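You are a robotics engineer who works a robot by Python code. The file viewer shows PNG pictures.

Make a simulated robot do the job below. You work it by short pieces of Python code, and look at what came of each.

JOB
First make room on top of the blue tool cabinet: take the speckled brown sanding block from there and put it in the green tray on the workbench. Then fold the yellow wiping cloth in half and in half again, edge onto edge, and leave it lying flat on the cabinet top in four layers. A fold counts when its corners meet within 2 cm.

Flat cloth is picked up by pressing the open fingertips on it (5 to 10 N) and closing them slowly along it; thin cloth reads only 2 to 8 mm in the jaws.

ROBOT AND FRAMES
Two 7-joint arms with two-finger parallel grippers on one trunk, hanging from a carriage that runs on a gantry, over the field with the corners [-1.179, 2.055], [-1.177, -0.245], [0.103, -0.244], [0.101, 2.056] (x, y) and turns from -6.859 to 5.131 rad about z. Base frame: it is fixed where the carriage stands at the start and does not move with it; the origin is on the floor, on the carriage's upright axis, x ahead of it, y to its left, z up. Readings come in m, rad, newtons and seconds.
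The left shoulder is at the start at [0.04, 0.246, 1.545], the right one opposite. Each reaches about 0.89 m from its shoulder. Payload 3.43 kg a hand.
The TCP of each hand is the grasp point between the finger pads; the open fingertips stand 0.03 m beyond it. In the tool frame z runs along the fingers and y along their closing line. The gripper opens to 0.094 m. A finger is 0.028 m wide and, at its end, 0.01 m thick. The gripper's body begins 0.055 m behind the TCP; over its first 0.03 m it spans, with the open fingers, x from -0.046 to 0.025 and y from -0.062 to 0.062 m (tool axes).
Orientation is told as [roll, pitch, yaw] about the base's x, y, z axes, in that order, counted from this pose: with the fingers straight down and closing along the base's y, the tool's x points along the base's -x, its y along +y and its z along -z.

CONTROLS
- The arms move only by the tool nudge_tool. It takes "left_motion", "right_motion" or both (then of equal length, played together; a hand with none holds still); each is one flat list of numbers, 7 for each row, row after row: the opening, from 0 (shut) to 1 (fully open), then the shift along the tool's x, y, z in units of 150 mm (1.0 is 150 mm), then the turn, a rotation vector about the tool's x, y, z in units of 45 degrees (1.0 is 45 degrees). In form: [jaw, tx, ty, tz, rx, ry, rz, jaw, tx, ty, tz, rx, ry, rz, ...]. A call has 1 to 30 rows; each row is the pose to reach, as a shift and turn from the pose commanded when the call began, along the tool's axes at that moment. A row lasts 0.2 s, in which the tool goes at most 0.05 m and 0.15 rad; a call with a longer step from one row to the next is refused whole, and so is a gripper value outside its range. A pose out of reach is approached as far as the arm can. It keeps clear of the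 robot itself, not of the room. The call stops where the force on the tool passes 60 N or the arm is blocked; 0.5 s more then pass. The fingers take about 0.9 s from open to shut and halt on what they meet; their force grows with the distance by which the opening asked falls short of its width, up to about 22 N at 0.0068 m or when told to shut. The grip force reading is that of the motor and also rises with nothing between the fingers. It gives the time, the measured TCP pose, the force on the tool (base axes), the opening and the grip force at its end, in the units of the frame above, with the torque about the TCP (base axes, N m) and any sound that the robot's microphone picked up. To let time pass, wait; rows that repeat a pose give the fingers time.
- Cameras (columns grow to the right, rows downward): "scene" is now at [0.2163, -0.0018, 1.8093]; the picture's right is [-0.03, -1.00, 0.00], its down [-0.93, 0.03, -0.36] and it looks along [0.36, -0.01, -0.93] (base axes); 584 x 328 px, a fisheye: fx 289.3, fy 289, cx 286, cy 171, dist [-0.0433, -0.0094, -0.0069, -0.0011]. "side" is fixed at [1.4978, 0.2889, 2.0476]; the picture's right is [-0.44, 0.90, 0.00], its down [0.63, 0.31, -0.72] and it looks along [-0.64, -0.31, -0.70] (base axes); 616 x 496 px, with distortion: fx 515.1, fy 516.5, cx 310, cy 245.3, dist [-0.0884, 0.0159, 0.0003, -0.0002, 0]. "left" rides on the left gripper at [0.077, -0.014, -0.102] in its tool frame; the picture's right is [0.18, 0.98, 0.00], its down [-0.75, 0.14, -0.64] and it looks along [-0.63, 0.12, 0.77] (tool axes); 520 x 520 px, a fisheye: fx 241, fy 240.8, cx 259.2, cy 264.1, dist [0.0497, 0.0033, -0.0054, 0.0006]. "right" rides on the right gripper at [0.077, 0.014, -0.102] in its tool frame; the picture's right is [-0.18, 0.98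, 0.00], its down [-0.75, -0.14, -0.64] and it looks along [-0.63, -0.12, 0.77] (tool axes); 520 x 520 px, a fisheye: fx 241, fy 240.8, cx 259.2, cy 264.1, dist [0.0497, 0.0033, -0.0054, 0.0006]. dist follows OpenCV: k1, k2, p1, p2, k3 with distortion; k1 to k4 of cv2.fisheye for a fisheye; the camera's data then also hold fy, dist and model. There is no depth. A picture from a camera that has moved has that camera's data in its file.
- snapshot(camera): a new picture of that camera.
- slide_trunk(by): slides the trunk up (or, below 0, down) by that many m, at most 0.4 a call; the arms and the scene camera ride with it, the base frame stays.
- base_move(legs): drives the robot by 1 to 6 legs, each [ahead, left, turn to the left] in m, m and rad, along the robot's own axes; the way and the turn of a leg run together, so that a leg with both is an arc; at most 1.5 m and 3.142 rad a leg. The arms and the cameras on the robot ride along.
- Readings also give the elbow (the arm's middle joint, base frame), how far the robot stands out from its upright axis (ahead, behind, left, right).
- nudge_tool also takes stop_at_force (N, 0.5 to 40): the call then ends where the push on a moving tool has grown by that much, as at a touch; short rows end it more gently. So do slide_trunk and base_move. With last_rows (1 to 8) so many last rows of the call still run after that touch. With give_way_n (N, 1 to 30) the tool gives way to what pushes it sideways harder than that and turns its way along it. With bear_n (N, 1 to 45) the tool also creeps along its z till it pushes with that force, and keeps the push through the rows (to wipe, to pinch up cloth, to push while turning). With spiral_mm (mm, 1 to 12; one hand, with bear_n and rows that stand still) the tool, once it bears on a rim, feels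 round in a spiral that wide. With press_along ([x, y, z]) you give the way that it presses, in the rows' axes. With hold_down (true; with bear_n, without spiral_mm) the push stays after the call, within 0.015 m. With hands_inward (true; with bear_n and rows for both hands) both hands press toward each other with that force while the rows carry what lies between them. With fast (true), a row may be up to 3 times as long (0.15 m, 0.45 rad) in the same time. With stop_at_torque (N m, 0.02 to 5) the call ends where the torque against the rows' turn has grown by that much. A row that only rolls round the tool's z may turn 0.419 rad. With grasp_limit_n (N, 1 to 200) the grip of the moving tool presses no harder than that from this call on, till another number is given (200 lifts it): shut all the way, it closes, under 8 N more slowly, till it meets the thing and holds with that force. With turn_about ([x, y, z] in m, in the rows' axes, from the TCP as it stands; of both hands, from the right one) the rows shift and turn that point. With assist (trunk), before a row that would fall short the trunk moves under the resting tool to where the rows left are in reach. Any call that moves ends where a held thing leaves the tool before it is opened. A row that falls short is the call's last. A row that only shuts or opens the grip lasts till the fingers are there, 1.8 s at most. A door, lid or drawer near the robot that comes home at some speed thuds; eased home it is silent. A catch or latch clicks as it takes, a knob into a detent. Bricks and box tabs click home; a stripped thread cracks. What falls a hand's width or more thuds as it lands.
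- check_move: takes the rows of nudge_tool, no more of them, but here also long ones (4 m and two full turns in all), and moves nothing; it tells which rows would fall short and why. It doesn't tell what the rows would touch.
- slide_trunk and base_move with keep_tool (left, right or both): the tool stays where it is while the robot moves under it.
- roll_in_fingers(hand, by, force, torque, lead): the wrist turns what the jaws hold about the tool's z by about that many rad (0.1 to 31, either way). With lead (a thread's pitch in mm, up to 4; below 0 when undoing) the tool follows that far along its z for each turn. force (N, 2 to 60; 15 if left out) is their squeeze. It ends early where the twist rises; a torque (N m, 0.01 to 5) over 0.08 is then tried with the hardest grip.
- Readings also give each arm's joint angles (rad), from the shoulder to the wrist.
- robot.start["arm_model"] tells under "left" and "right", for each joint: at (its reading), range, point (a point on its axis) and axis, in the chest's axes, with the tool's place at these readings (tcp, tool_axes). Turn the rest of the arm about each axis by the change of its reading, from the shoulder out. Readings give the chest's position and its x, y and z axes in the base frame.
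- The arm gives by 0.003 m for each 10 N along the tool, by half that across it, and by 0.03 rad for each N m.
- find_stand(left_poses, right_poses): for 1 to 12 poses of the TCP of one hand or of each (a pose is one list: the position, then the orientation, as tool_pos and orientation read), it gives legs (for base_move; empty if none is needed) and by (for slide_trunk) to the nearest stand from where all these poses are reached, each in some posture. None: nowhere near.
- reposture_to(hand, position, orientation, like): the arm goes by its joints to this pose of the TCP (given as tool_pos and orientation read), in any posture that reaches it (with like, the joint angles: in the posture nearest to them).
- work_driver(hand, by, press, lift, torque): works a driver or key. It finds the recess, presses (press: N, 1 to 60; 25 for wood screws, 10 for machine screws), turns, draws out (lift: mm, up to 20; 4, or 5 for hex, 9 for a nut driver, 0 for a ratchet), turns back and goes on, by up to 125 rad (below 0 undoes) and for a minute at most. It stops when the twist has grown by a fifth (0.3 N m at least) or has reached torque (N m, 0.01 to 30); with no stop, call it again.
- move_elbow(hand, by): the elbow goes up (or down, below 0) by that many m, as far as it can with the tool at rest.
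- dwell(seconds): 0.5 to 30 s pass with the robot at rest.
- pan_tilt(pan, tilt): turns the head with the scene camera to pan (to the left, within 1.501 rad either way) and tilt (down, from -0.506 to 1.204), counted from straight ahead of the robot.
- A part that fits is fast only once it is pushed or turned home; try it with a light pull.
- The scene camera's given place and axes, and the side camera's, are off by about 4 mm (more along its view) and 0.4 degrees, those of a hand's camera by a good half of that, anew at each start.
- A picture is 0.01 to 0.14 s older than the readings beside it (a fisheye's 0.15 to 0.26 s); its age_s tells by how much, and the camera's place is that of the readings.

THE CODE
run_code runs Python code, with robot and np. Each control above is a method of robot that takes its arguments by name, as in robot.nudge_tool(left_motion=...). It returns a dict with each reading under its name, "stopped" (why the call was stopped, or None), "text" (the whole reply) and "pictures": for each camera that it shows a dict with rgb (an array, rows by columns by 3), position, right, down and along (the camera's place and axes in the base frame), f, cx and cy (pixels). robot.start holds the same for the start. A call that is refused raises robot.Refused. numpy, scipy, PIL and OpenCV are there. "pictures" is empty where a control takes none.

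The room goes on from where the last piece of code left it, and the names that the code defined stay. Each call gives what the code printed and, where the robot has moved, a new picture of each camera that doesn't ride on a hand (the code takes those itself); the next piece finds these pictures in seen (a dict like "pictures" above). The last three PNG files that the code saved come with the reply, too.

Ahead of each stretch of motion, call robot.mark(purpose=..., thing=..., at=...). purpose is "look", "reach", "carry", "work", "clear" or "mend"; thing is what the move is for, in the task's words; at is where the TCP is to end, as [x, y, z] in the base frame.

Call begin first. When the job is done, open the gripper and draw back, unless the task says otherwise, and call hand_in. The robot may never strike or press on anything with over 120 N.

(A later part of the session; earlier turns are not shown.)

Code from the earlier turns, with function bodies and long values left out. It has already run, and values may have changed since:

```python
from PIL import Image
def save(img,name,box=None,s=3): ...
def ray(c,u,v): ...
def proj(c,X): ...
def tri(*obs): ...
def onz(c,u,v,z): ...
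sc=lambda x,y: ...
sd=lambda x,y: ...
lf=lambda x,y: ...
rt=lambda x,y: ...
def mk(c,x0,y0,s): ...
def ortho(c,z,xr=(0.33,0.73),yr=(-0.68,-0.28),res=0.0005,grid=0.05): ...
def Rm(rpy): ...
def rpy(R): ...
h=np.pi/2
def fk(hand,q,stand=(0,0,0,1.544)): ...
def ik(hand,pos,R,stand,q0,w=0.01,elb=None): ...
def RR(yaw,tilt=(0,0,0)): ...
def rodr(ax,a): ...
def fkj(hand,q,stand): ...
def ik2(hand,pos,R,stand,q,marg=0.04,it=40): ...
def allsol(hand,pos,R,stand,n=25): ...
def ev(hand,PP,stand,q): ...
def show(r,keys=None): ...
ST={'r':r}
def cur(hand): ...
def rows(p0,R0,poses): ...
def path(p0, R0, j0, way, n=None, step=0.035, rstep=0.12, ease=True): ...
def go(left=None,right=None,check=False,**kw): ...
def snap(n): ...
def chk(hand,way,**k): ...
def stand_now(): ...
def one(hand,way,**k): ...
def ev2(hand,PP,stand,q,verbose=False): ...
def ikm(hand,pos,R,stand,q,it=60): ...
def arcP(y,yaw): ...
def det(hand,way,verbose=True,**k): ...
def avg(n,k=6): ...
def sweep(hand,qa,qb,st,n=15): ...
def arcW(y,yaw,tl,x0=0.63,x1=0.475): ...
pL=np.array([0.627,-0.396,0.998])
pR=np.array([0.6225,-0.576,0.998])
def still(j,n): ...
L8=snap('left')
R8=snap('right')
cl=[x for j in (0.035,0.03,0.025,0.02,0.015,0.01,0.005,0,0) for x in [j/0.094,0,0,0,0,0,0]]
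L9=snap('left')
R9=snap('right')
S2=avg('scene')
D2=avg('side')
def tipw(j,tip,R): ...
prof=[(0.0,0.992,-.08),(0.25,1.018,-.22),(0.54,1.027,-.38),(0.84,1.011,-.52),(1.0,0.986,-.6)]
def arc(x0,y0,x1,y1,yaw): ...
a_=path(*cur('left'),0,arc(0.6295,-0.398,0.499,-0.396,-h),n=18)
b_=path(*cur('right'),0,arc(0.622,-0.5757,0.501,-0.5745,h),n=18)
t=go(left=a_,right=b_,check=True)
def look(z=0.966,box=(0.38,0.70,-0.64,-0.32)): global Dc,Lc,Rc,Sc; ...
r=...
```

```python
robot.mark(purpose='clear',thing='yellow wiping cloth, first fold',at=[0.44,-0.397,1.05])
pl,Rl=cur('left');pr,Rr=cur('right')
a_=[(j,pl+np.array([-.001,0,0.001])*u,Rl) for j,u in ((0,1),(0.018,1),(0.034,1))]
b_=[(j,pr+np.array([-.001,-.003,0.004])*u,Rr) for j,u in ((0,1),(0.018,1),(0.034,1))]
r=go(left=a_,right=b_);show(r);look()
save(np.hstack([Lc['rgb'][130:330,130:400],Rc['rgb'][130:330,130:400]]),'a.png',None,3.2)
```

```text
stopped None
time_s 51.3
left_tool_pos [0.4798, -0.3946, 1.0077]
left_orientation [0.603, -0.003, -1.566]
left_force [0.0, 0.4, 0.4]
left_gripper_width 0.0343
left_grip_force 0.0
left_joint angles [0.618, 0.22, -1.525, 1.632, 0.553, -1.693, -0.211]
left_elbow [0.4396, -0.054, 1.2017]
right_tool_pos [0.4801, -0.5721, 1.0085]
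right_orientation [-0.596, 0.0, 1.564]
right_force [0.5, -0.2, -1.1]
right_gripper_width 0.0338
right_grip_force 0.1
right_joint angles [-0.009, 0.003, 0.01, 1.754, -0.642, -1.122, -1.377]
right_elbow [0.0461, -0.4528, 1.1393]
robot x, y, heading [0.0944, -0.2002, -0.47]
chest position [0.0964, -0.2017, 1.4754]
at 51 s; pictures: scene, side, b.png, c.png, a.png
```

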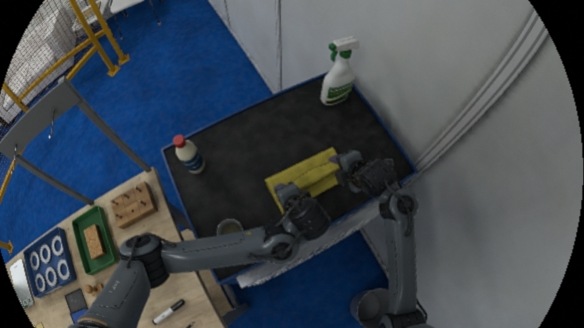

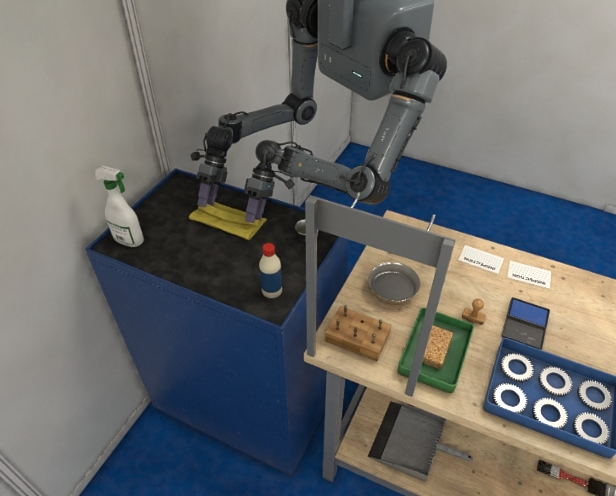

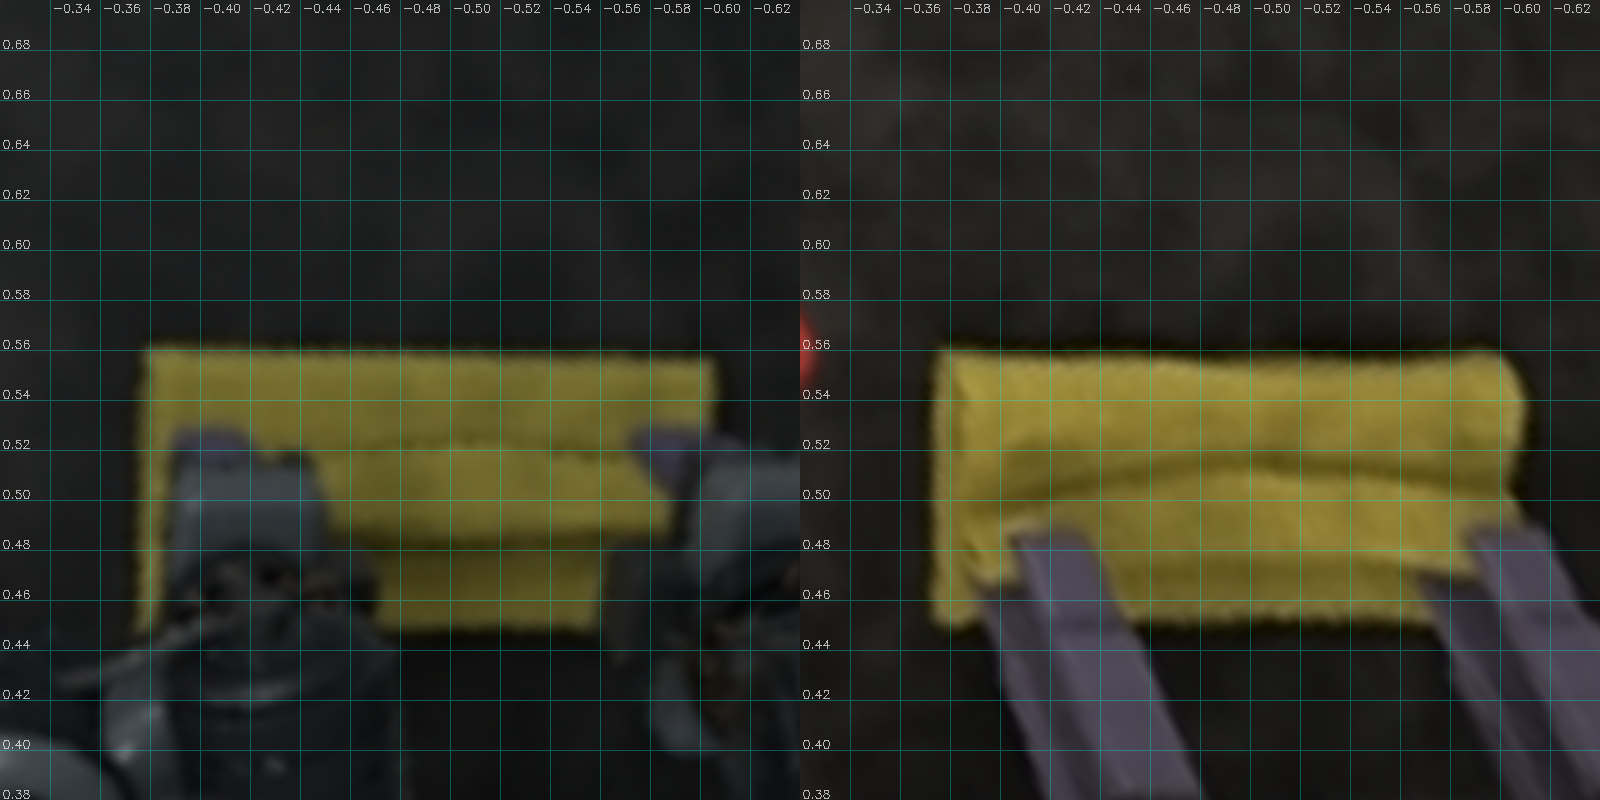

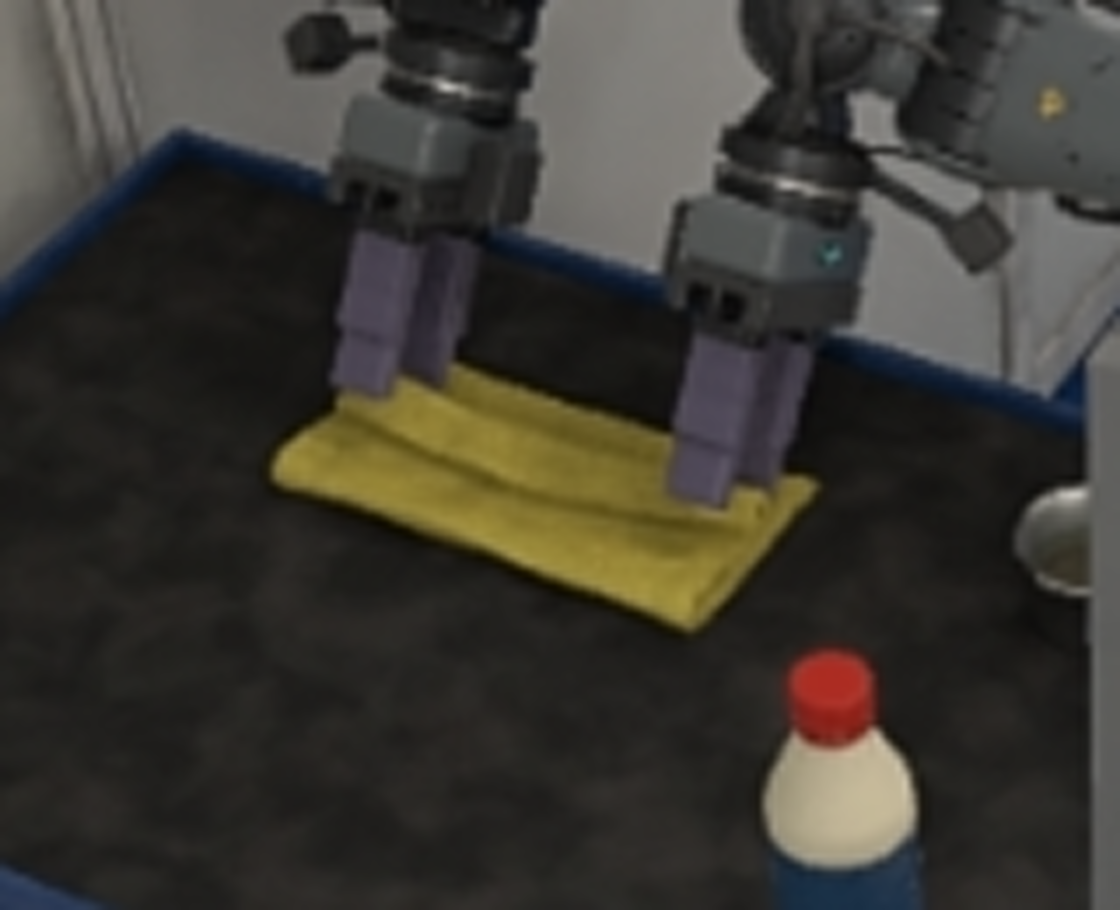

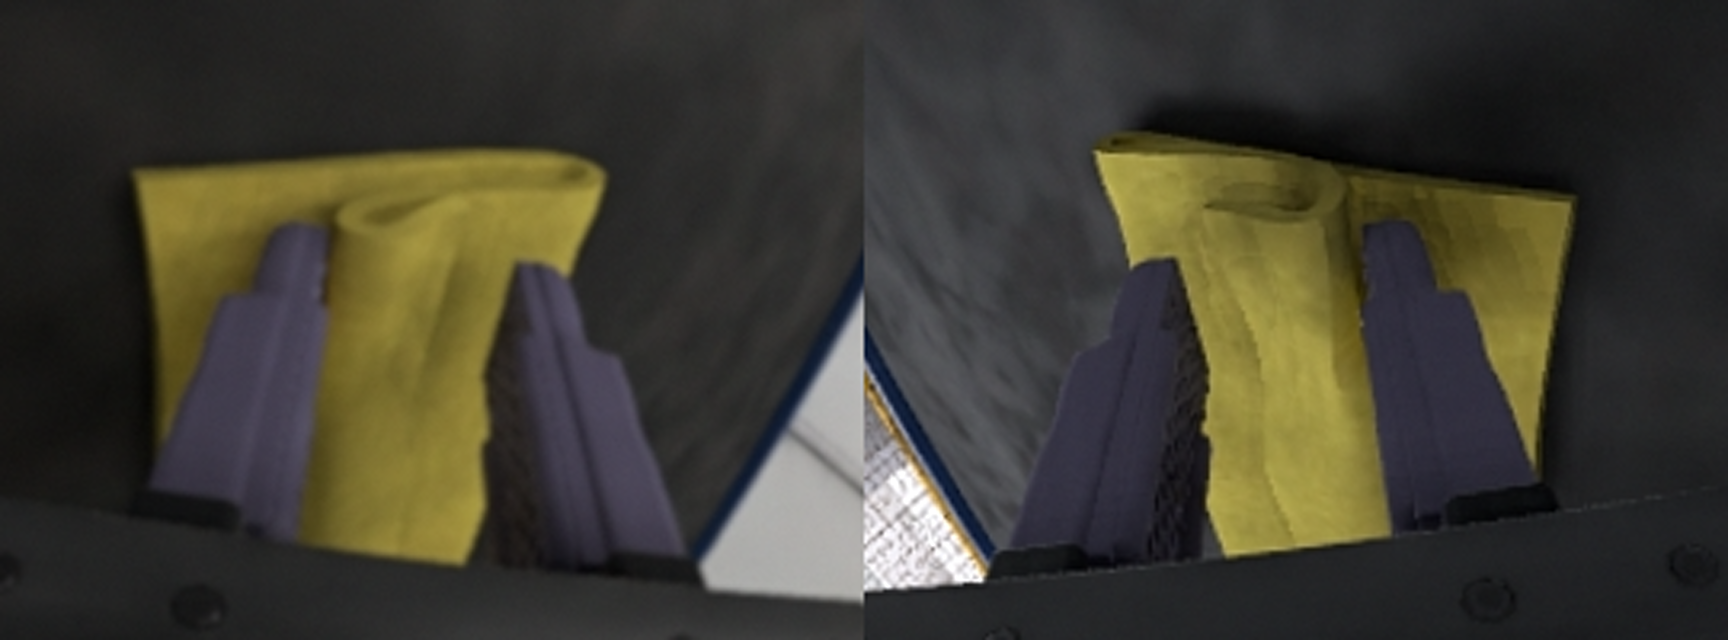

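```python
zl=mk(Lc,130,130,3.2);zr=lambda x,y:mk(Rc,130,130,3.2)(x-864,y);zs=mk(Dc,150,150,7)
def ony(c,u,v,y):
    o,d=ray(c,u,v);return (o+d*(y-o[1])/d[1]).round(4)
print('L flap corner',onz(*zl(468,200),.971),'crease',onz(*zl(337,215),.974),'fold',onz(*zl(606,178),.968),'near corner',onz(*zl(133,172),.964))
print('R flap corner',onz(*zr(1203,208),.971),'crease',onz(*zr(1345,195),.974),'fold',onz(*zr(1095,150),.968),'near corner',onz(*zr(1574,198),.964))
print('L flap tri',tri(zl(468,200),zs(752,532)),'R flap tri',tri(zr(1203,208),zs(337,405)))
print('L fold tri',tri(zl(606,178),zs(692,626)),'R fold tri',tri(zr(1095,150),zs(272,468)))
print('near L tri',tri(zl(133,172),zs(821,484)))
save(Rc['rgb'],'a.png',(190,155,300,225),14);save(Lc['rgb'],'b.png',(220,165,330,225),14)
```

```text
L flap corner [ 0.515 -0.38   0.971] crease [ 0.48  -0.379  0.974] fold [ 0.562 -0.378  0.968] near corner [ 0.445 -0.37   0.964]
R flap corner [ 0.524 -0.585  0.971] crease [ 0.485 -0.593  0.974] fold [ 0.557 -0.597  0.968] near corner [ 0.445 -0.592  0.964]
L flap tri (array([ 0.506, -0.375,  0.98 ]), [0.0005, 0.0005]) R flap tri (array([ 0.514, -0.591,  0.981]), [0.0008, 0.0008])
L fold tri (array([ 0.56 , -0.376,  0.969]), [0.0007, 0.0007]) R fold tri (array([ 0.555, -0.6  ,  0.971]), [0.0017, 0.0017])
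near L tri (array([ 0.446, -0.374,  0.96 ]), [0.0019, 0.0019])
at 51 s; pictures: a.png, b.png
```

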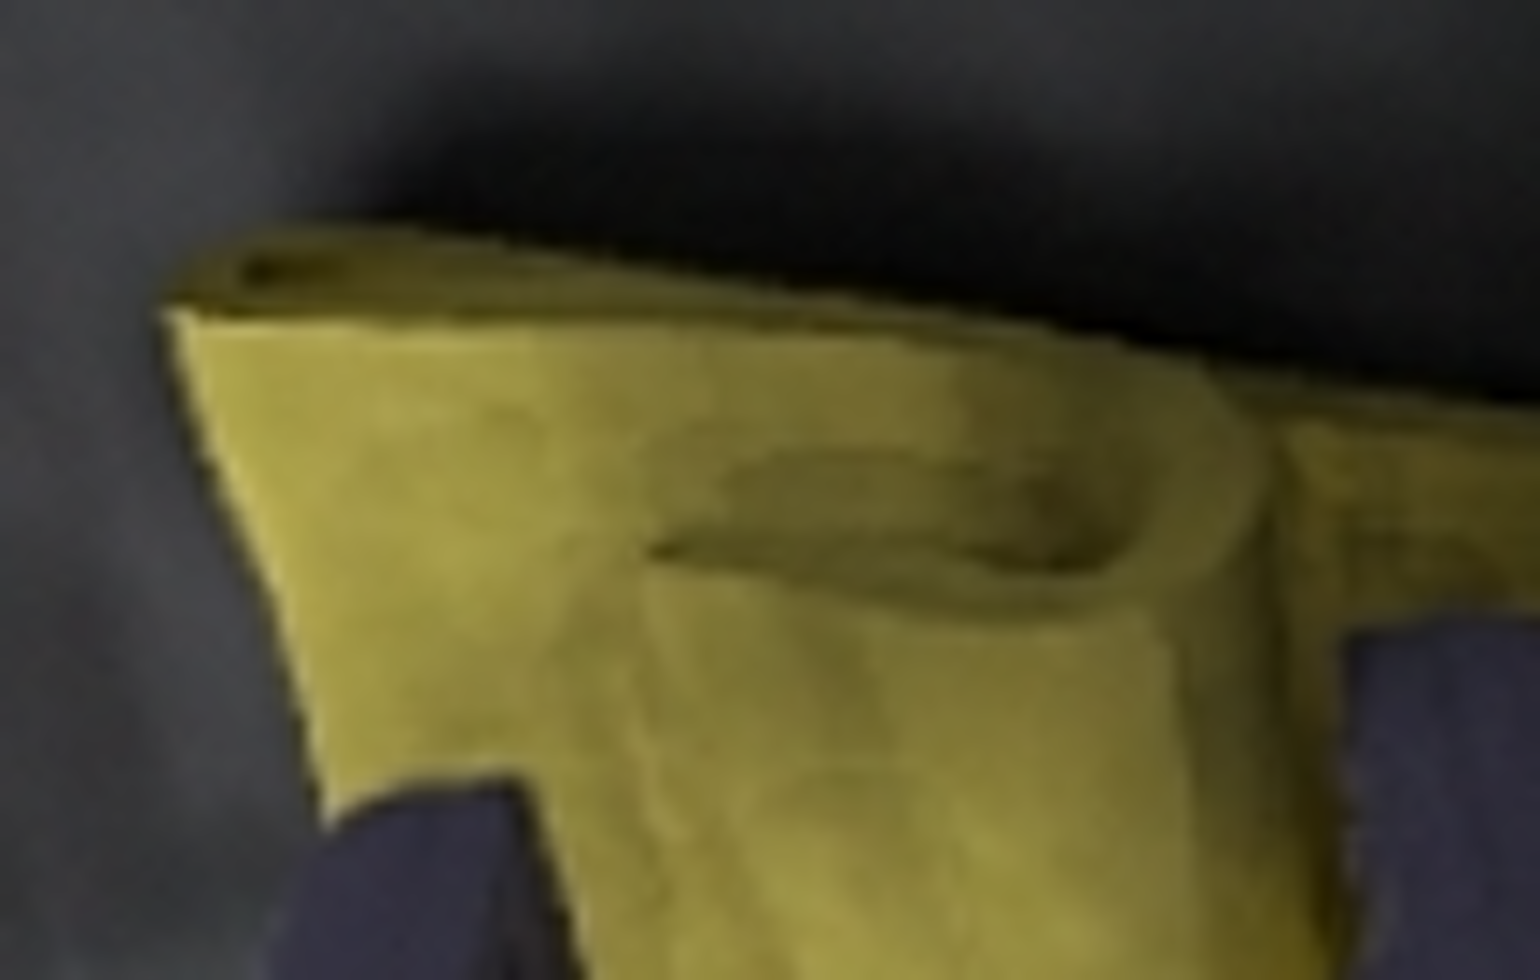

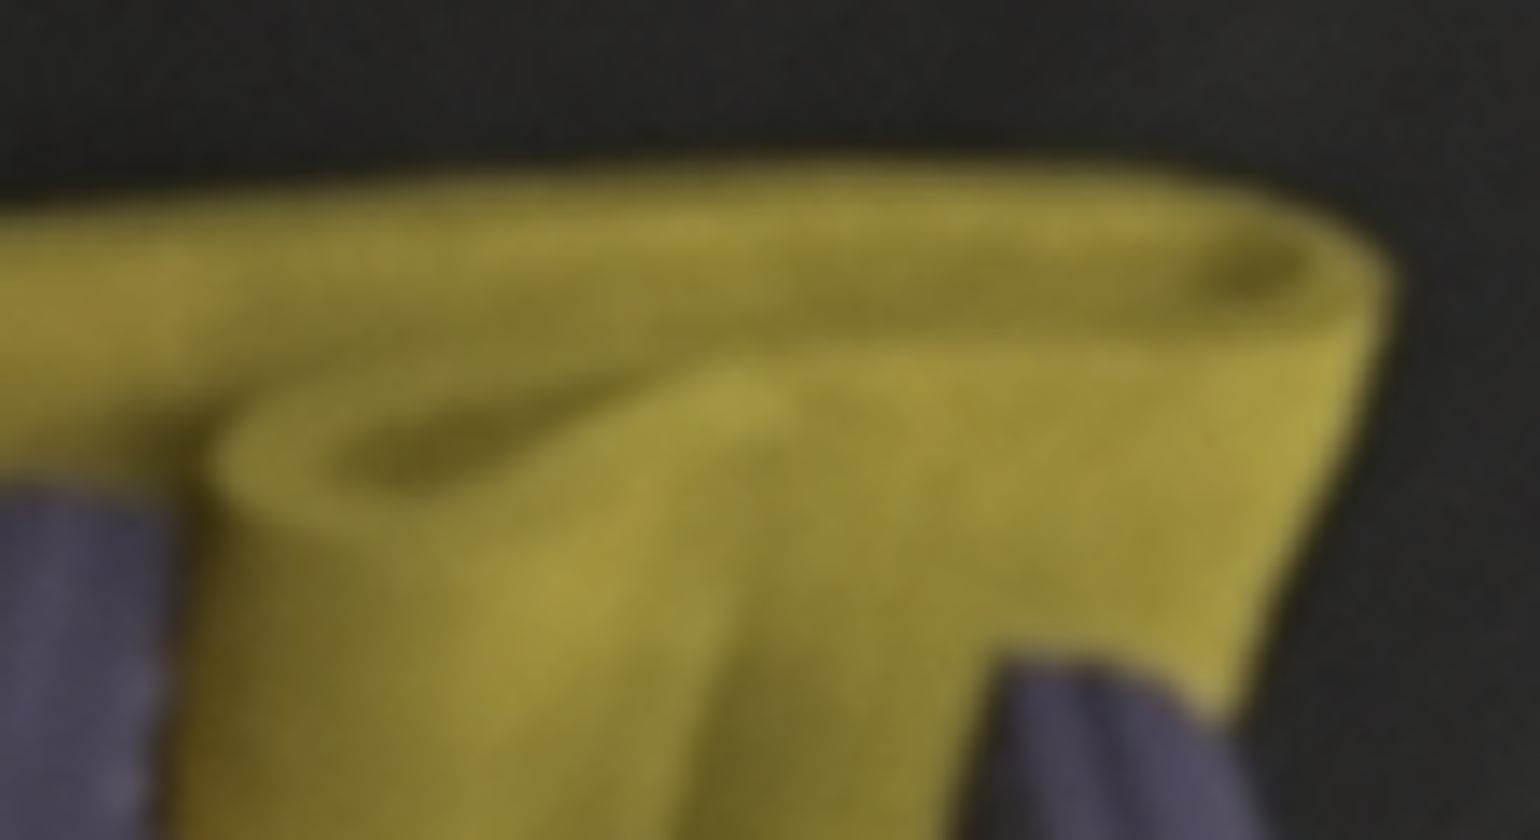

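```python
robot.mark(purpose='work',thing='yellow wiping cloth, stroke the turned-back edge flat',at=[0.43,-0.396,1.003])
def byN(w,nx,nz,y,yaw,tl):
    R=RR(yaw,(0,tl,0));far=np.array([np.cos(tl),0,-np.sin(tl)])
    return tipw(w,np.array([nx,y,nz])+far*w/2,R)
def wayS(y,yaw,dx):
    return [byN(.047,.474+dx,.975,y,yaw,-.35),byN(.054,.468+dx,.975,y,yaw,-.12),byN(.055,.464+dx,.9745,y,yaw,0),byN(.055,.435,.9735,y,yaw,0)]
def seq(hand,j0,way,ns):
    p,R=cur(hand);out=[]
    for w,n in zip(way,ns):
        out+=path(p,R,j0,[w],n=n,ease=False);j0,p,R=w
    return out
a_=seq('left',.034,wayS(-.397,-h,0),[2,2,1,4]);b_=seq('right',.034,wayS(-.574,h,.004),[2,2,1,4])
t=go(left=a_,right=b_,check=True);print(t)
ex=lambda y,yaw:[byN(.055,.40,.973,y,yaw,0),byN(.055,.39,.99,y,yaw,0)]
print(go(left=a_+ex(-.397,-h),right=b_+ex(-.574,h),check=True))
if 'every' in t:
    r=go(left=a_,right=b_);show(r);look()
    save(np.hstack([Lc['rgb'][130:330,130:400],Rc['rgb'][130:330,130:400]]),'a.png',None,3.2)
```

```text
every row is in reach
every row is in reach
stopped None
time_s 53.9
left_tool_pos [0.4635, -0.396, 1.0031]
left_orientation [0.001, 0.002, -1.568]
left_force [1.0, 0.1, -0.9]
left_gripper_width 0.0544
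left_grip_force 0.0
left_joint angles [0.201, -0.063, -0.719, 1.581, 0.4, -1.792, -0.773]
left_elbow [0.3045, -0.0771, 1.1491]
right_tool_pos [0.464, -0.5782, 1.0041]
right_orientation [0.005, 0.001, 1.572]
right_force [1.0, -0.4, -0.1]
right_gripper_width 0.0547
right_grip_force 0.0
right_joint angles [0.255, -0.14, 0.077, 1.499, -0.726, -1.808, -1.37]
right_elbow [0.1441, -0.4489, 1.1576]
robot x, y, heading [0.0944, -0.2002, -0.47]
chest position [0.0964, -0.2017, 1.4754]
at 54 s; pictures: scene, side, b.png, c.png, a.png
```

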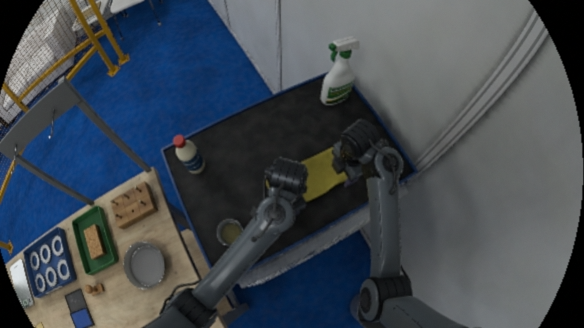

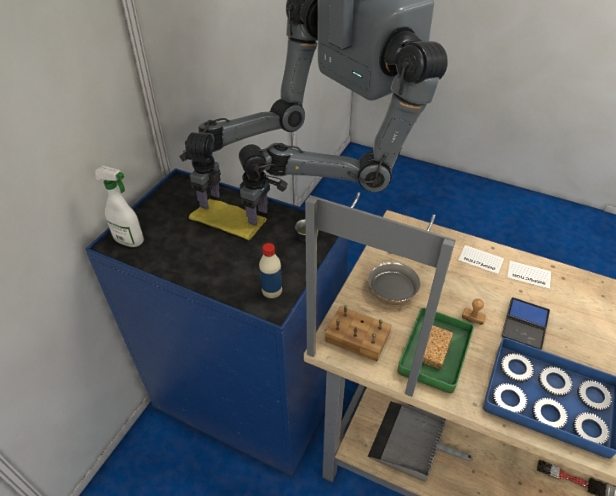

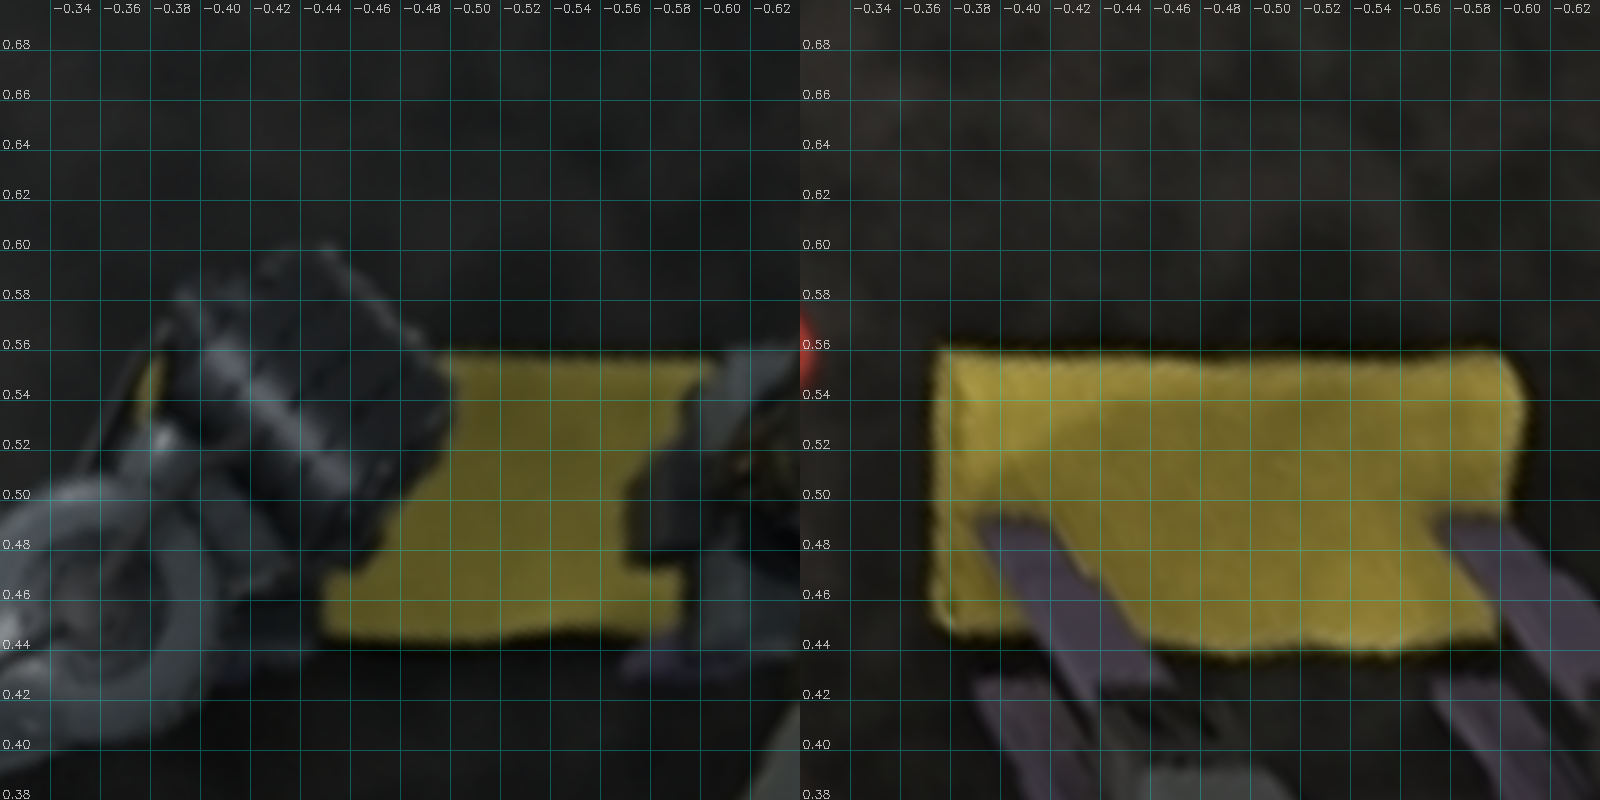

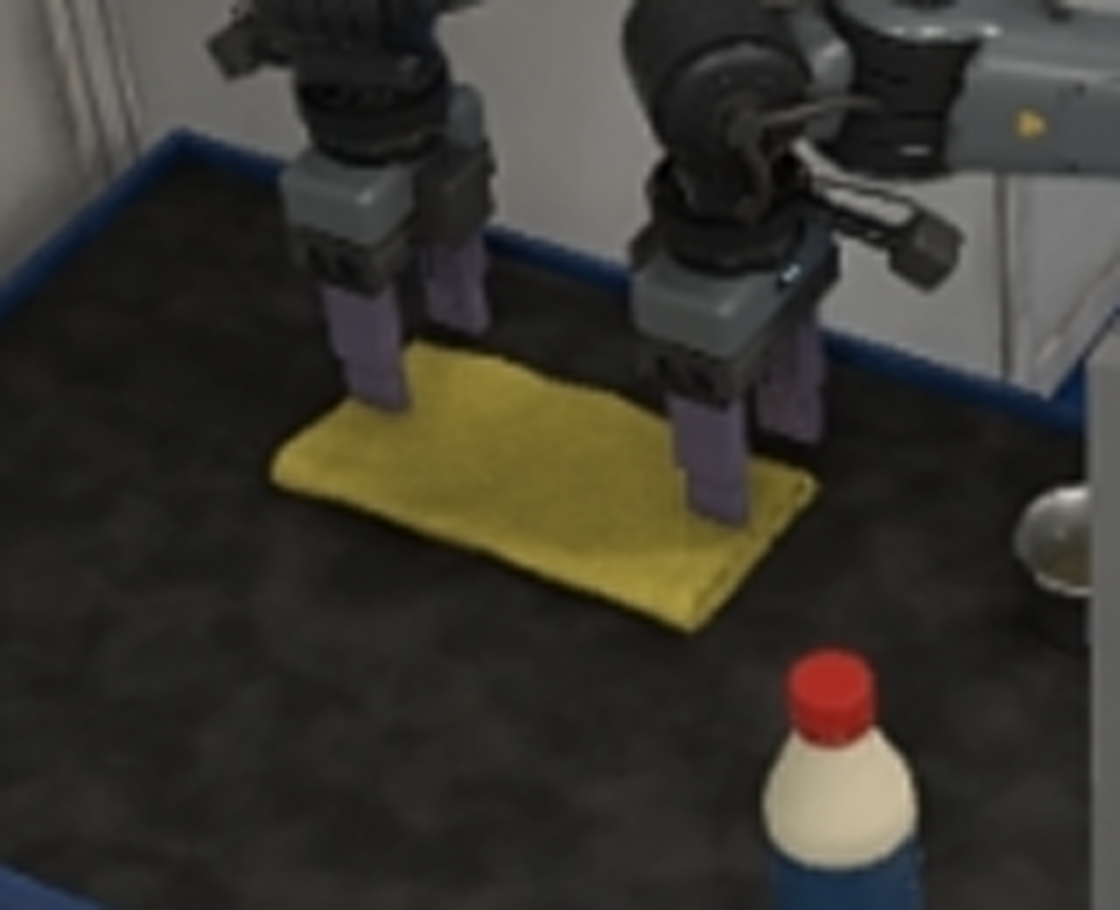

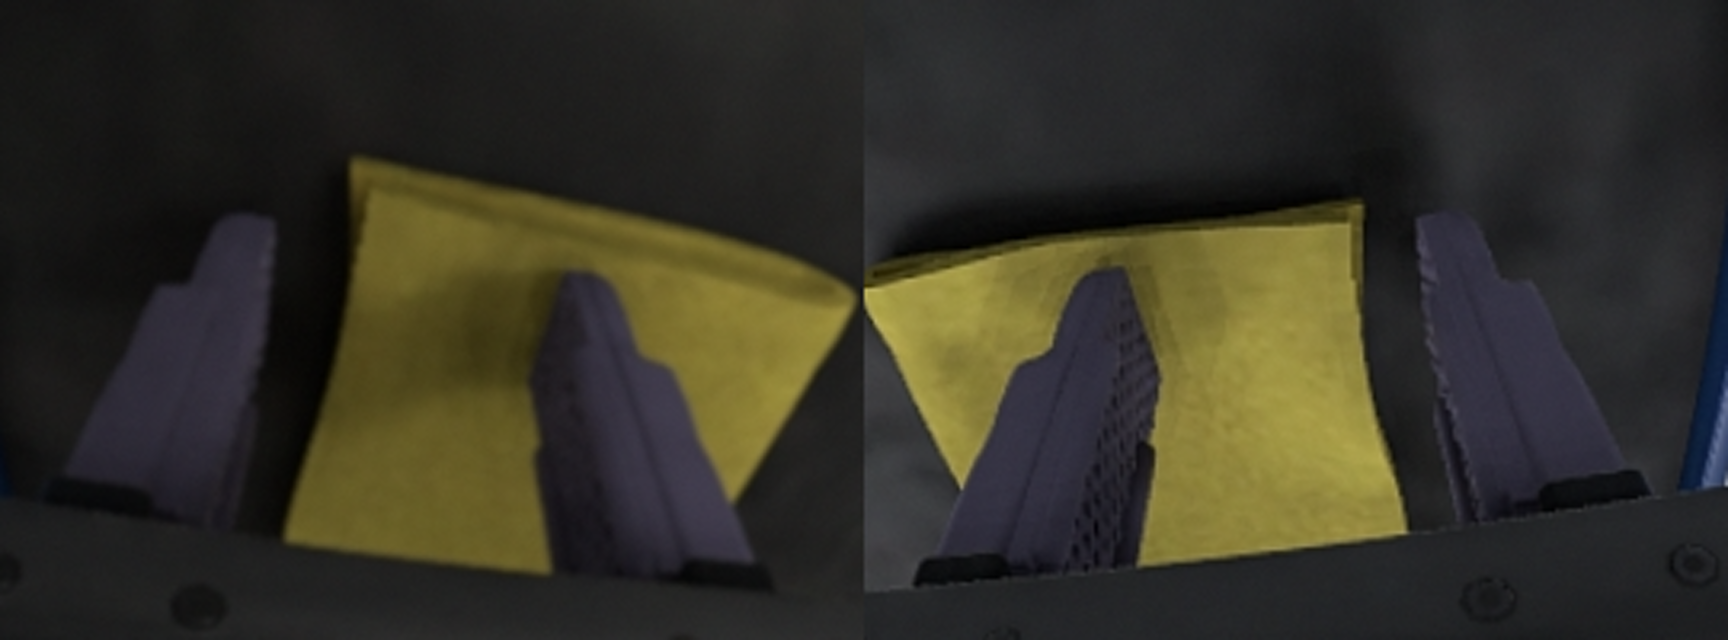

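```python
zl=mk(Lc,130,130,3.2);zr=lambda x,y:mk(Rc,130,130,3.2)(x-864,y)
print('L bottom',onz(*zl(350,160),.964),'top',onz(*zl(369,190),.968),'mid bottom',onz(*zl(620,212),.963),'mid top',onz(*zl(620,243),.970))
print('R bottom',onz(*zr(1363,203),.964),'top',onz(*zr(1348,223),.968))
def RX(a,yaw=0): return RR(yaw,(a,0,0))
wayR=[(0.05,[0.47,-0.565,1.04],RR(1.35)),(0.046,[0.495,-0.44,1.05],RR(.4)),(0.046,[0.503,-0.39,1.02],RX(-.085)),(0.046,[0.503,-0.39,0.996],RX(-.085)),(0,[0.503,-0.403,0.995],RX(-.2))]
wayF=[tipw(0,[0.503,-0.425,1.0],RX(0)),tipw(0,[0.503,-0.48,1.03],RX(.3)),tipw(0,[0.503,-0.55,0.99],RX(.6)),(0.05,[0.503,-0.56,1.01],RX(0)),(0.05,[0.503,-0.6,1.01],RX(0))]
wayL=[(0.055,[0.47,-0.385,1.04],RR(-h,(-.03,-.05,0))),(0.055,[0.52,-0.27,1.07],RR(-h,(-.12,-.2,0))),(0.055,[0.54,-0.17,1.07],RR(-h,(-.15,-.3,0)))]
b_=seq('right',.055,wayR+wayF,[2,6,3,1,2,2,3,3,4,1]);a_=seq('left',.055,wayL,[1,3,3]);a_+=[a_[-1]]*(len(b_)-len(a_))
print(len(b_),go(left=a_,right=b_,check=True))
st=stand_now();q=np.array(ST['r']['right_joint angles'])
for hd in (-.47,-.3,-.2):
  print(hd,ev2('right',[('',w[1],w[2]) for w in wayR+wayF],(st[0],st[1],hd,st[3]),q,True))
```

```text
L bottom [ 0.445 -0.37   0.964] top [ 0.45  -0.374  0.968] mid bottom [ 0.501 -0.371  0.963] mid top [ 0.5   -0.375  0.97 ]
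R bottom [ 0.445 -0.59   0.964] top [ 0.448 -0.588  0.968]
27 right hand would fall short: row 8, 9, 10, 11, 12, 13, 14, 15, 16, 17, 18, 19 (row 8: the arm would meet the robot's body; short by 0.005 m and 0.035 rad; another posture of the arm reaches the last pose; with assist the robot looks for a place from which the rows are in reach)
      0.0 0.14 [ 0.24 -0.06 -0.16  1.62 -0.09 -1.87 -1.57] [ 0.13  -0.465  1.154]
      0.0 0.11 [ 0.3  -0.05 -0.61  1.6   0.4  -1.9  -0.66] [ 0.147 -0.464  1.161]
      0.0 0.18 [ 0.35 -0.07 -0.83  1.47  0.56 -1.82 -0.21] [ 0.163 -0.46   1.167]
      0.0 0.26 [ 0.32 -0.09 -0.8   1.41  0.53 -1.75 -0.2 ] [ 0.158 -0.45   1.164]
      0.0 0.24 [ 0.38 -0.03 -0.91  1.4   0.5  -1.77 -0.1 ] [ 0.165 -0.472  1.169]
      0.0 0.16 [ 0.32 -0.08 -0.66  1.51  0.52 -1.84 -0.32] [ 0.155 -0.457  1.163]
      0.0 0.05 [ 0.3  -0.23 -0.16  1.52  0.34 -1.96 -0.55] [ 0.172 -0.424  1.171]
      0.0 0.05 [ 0.51 -0.27  0.32  1.16  0.32 -1.95 -0.88] [ 0.222 -0.452  1.202]
      0.0 0.24 [ 0.34 -0.04 -0.34  1.41  0.44 -1.76 -0.56] [ 0.156 -0.483  1.166]
      0.0 0.26 [ 0.38 -0.02 -0.26  1.36  0.44 -1.75 -0.65] [ 0.164 -0.494  1.172]
-0.47 ok m0.05 b-0.04 y-0.49
      0.0 0.11 [ 0.12  0.01 -0.05  1.78  0.06 -1.9  -1.66] [ 0.13  -0.473  1.143]
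      0.0 0.08 [ 0.18  0.03 -0.44  1.76  0.3  -1.93 -0.55] [ 0.149 -0.472  1.147]
      0.0 0.15 [ 0.26  0.05 -0.7   1.63  0.46 -1.86 -0.08] [ 0.168 -0.48   1.154]
      0.0 0.21 [ 0.24  0.04 -0.69  1.57  0.48 -1.79 -0.11] [ 0.163 -0.473  1.152]
      0.0 0.19 [ 0.3   0.11 -0.8   1.56  0.46 -1.81 -0.  ] [ 0.173 -0.498  1.158]
      0.0 0.13 [ 0.22  0.04 -0.54  1.68  0.48 -1.88 -0.25] [ 0.158 -0.475  1.15 ]
      0.0 0.01 [ 0.21 -0.23  0.08  1.7   0.1  -1.99 -0.41] [ 0.179 -0.405  1.159]
      0.0055 0.0 [ 0.43 -0.27  0.59  1.37  0.   -2.   -0.68] [ 0.24  -0.426  1.186]
      0.0 0.21 [ 0.2   0.02 -0.11  1.6   0.17 -1.8  -0.36] [ 0.154 -0.48   1.149]
      0.0 0.22 [ 0.23  0.04 -0.05  1.55  0.25 -1.79 -0.5 ] [ 0.162 -0.493  1.153]
-0.3 NO m0.00 b-0.08 y-0.50
      0.0 0.09 [ 0.05  0.05  0.03  1.86  0.13 -1.91 -1.71] [ 0.131 -0.477  1.139]
      0.0 0.07 [ 0.11  0.06 -0.33  1.85  0.25 -1.94 -0.51] [ 0.15  -0.473  1.142]
      0.0 0.13 [ 0.19  0.11 -0.6   1.72  0.4  -1.87 -0.01] [ 0.17  -0.488  1.147]
      0.0 0.2 [ 0.17  0.1  -0.6   1.67  0.44 -1.81 -0.04] [ 0.166 -0.483  1.146]
      0.0 0.18 [ 0.23  0.18 -0.71  1.65  0.42 -1.83  0.06] [ 0.177 -0.509  1.153]
      0.0 0.12 [ 0.14  0.08 -0.44  1.77  0.44 -1.89 -0.19] [ 0.159 -0.481  1.144]
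      0.0035 0.0 [ 0.17 -0.25  0.21  1.79  0.01 -2.   -0.37] [ 0.185 -0.393  1.155]
      0.0175 0.0 [ 0.4  -0.26  0.69  1.47 -0.   -2.   -0.71] [ 0.249 -0.416  1.178]
      0.0 0.19 [ 0.12  0.05 -0.02  1.69  0.2  -1.82 -0.38] [ 0.155 -0.48   1.143]
      0.0 0.19 [ 0.16  0.08  0.03  1.64  0.3  -1.81 -0.54] [ 0.163 -0.495  1.147]
-0.2 NO m0.00 b-0.11 y-0.51
at 54 s; pictures: scene, side
```

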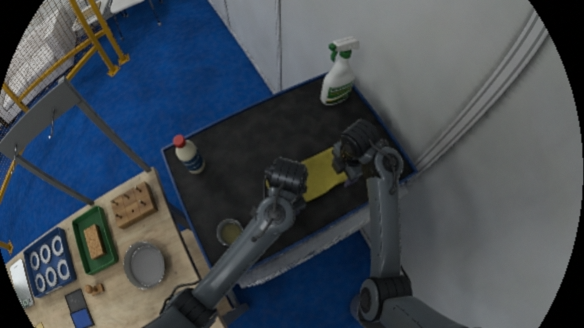

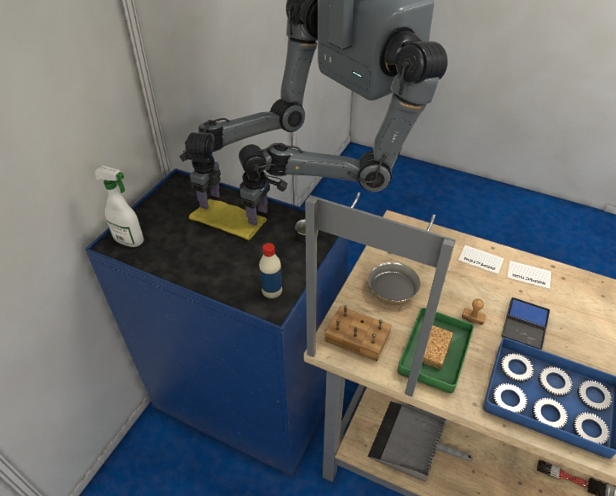

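```python
wayF=[tipw(0,[0.503,-0.425,1.0],RX(0)),tipw(0,[0.503,-0.48,1.03],RX(.25)),tipw(0,[0.503,-0.545,0.99],RX(.5)),(0.05,[0.503,-0.56,1.01],RX(0)),(0.05,[0.503,-0.6,1.01],RX(0))]
PPr=[('',w[1],w[2]) for w in wayR[2:]+wayF]
ql=np.array(ST['r']['left_joint angles'])
for z in (1.476,1.52):
  for x in (0.097,0.04):
    for y in (-0.12,-0.06,0.0):
      for hd in (-.47,-.3):
        s_=(x,y,hd,z);print(s_,ev2('right',PPr,s_,q),'R at',fkj('right',q,s_)[0],'L at',fkj('left',ql,s_)[0])
```

```text
(0.097, -0.12, -0.47, 1.476) ok m0.06 b0.05 y-0.44 R at [ 0.464 -0.495  1.005] L at [ 0.463 -0.315  1.004]
(0.097, -0.12, -0.3, 1.476) ok m0.01 b0.02 y-0.43 R at [ 0.522 -0.428  1.005] L at [ 0.491 -0.25   1.004]
(0.097, -0.06, -0.47, 1.476) ok m0.07 b0.12 y-0.41 R at [ 0.464 -0.435  1.005] L at [ 0.463 -0.255  1.004]
(0.097, -0.06, -0.3, 1.476) ok m0.01 b0.11 y-0.40 R at [ 0.522 -0.368  1.005] L at [ 0.491 -0.19   1.004]
(0.097, 0.0, -0.47, 1.476) ok m0.10 b0.19 y-0.42 R at [ 0.464 -0.375  1.005] L at [ 0.463 -0.195  1.004]
(0.097, 0.0, -0.3, 1.476) ok m0.03 b0.22 y-0.38 R at [ 0.522 -0.308  1.005] L at [ 0.491 -0.13   1.004]
(0.04, -0.12, -0.47, 1.476) ok m0.16 b0.07 y-0.45 R at [ 0.407 -0.495  1.005] L at [ 0.406 -0.315  1.004]
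(0.04, -0.12, -0.3, 1.476) ok m0.08 b0.13 y-0.45 R at [ 0.465 -0.428  1.005] L at [ 0.434 -0.25   1.004]
(0.04, -0.06, -0.47, 1.476) NO m0.18 b0.14 y-0.46 R at [ 0.407 -0.435  1.005] L at [ 0.406 -0.255  1.004]
(0.04, -0.06, -0.3, 1.476) ok m0.09 b0.20 y-0.42 R at [ 0.465 -0.368  1.005] L at [ 0.434 -0.19   1.004]
(0.04, 0.0, -0.47, 1.476) NO m0.00 b0.20 y-0.44 R at [ 0.407 -0.375  1.005] L at [ 0.406 -0.195  1.004]
(0.04, 0.0, -0.3, 1.476) ok m0.13 b0.25 y-0.44 R at [ 0.465 -0.308  1.005] L at [ 0.434 -0.13   1.004]
(0.097, -0.12, -0.47, 1.52) ok m0.17 b0.04 y-0.43 R at [ 0.464 -0.495  1.049] L at [ 0.463 -0.315  1.048]
(0.097, -0.12, -0.3, 1.52) ok m0.11 b0.10 y-0.43 R at [ 0.522 -0.428  1.049] L at [ 0.491 -0.25   1.048]
(0.097, -0.06, -0.47, 1.52) ok m0.19 b0.10 y-0.42 R at [ 0.464 -0.435  1.049] L at [ 0.463 -0.255  1.048]
(0.097, -0.06, -0.3, 1.52) ok m0.12 b0.14 y-0.40 R at [ 0.522 -0.368  1.049] L at [ 0.491 -0.19   1.048]
(0.097, 0.0, -0.47, 1.52) NO m0.06 b0.17 y-0.44 R at [ 0.464 -0.375  1.049] L at [ 0.463 -0.195  1.048]
(0.097, 0.0, -0.3, 1.52) ok m0.15 b0.19 y-0.40 R at [ 0.522 -0.308  1.049] L at [ 0.491 -0.13   1.048]
(0.04, -0.12, -0.47, 1.52) ok m0.18 b0.06 y-0.49 R at [ 0.407 -0.495  1.049] L at [ 0.406 -0.315  1.048]
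(0.04, -0.12, -0.3, 1.52) ok m0.20 b0.09 y-0.45 R at [ 0.465 -0.428  1.049] L at [ 0.434 -0.25   1.048]
(0.04, -0.06, -0.47, 1.52) NO m0.06 b0.14 y-0.47 R at [ 0.407 -0.435  1.049] L at [ 0.406 -0.255  1.048]
(0.04, -0.06, -0.3, 1.52) ok m0.21 b0.18 y-0.44 R at [ 0.465 -0.368  1.049] L at [ 0.434 -0.19   1.048]
(0.04, 0.0, -0.47, 1.52) NO m0.03 b0.20 y-0.41 R at [ 0.407 -0.375  1.049] L at [ 0.406 -0.195  1.048]
(0.04, 0.0, -0.3, 1.52) NO m0.03 b0.24 y-0.45 R at [ 0.465 -0.308  1.049] L at [ 0.434 -0.13   1.048]
at 54 s; pictures: none, as the robot has not moved
```

```python
s_=(0.07,-0.085,-0.33,1.526);print(ev2('right',PPr,s_,q,True),fkj('right',q,s_)[0],fkj('left',ql,s_)[0])
robot.mark(purpose='clear',thing='yellow wiping cloth, first fold',at=[0.464,-0.578,1.054])
r=robot.slide_trunk(by=0.05);ST['r']=r;show(r)
Lc=snap('left');Rc=snap('right');save(np.hstack([Lc['rgb'],Rc['rgb']]),'a.png',None,1.7)
```

```text
0.0 0.35 [ 0.26  0.01 -0.33  1.42  0.1  -1.66 -0.11] [ 0.141 -0.362  1.207]
      0.0 0.41 [ 0.26  0.   -0.33  1.35  0.08 -1.6  -0.09] [ 0.142 -0.36   1.207]
      0.0 0.42 [ 0.3   0.08 -0.46  1.34  0.1  -1.59 -0.01] [ 0.143 -0.385  1.21 ]
      0.0 0.32 [ 0.27 -0.03 -0.14  1.41  0.06 -1.69 -0.24] [ 0.148 -0.355  1.208]
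      0.0 0.18 [ 0.4  -0.11  0.22  1.33  0.13 -1.82 -0.6 ] [ 0.19  -0.353  1.228]
      0.0 0.27 [ 0.66 -0.01  0.58  0.81  0.08 -1.74 -0.82] [ 0.24  -0.419  1.275]
      0.0 0.43 [ 0.42  0.04  0.09  1.16  0.15 -1.58 -0.58] [ 0.18  -0.4    1.229]
      0.0 0.46 [ 0.48  0.08  0.15  1.06  0.1  -1.54 -0.6 ] [ 0.191 -0.42   1.241]
ok m0.18 b0.11 y-0.42 [ 0.486 -0.406  1.055] [ 0.46  -0.227  1.054]
stopped None
time_s 55.1
left_tool_pos [0.4636, -0.3973, 1.0539]
left_orientation [0.001, 0.002, -1.568]
left_force [-0.6, -0.4, -0.6]
left_gripper_width 0.0544
left_grip_force 0.1
left_joint angles [0.213, -0.058, -0.74, 1.58, 0.463, -1.799, -0.815]
left_elbow [0.309, -0.0782, 1.1981]
right_tool_pos [0.4644, -0.5767, 1.0551]
right_orientation [0.005, 0.001, 1.572]
right_force [0.2, -0.8, 0.2]
right_gripper_width 0.0547
right_grip_force 0.0
right_joint angles [0.253, -0.14, 0.072, 1.506, -0.71, -1.812, -1.382]
right_elbow [0.1448, -0.4492, 1.2082]
robot x, y, heading [0.0943, -0.2001, -0.47]
chest position [0.0963, -0.2025, 1.524]
at 55 s; pictures: scene, side, a.png
```

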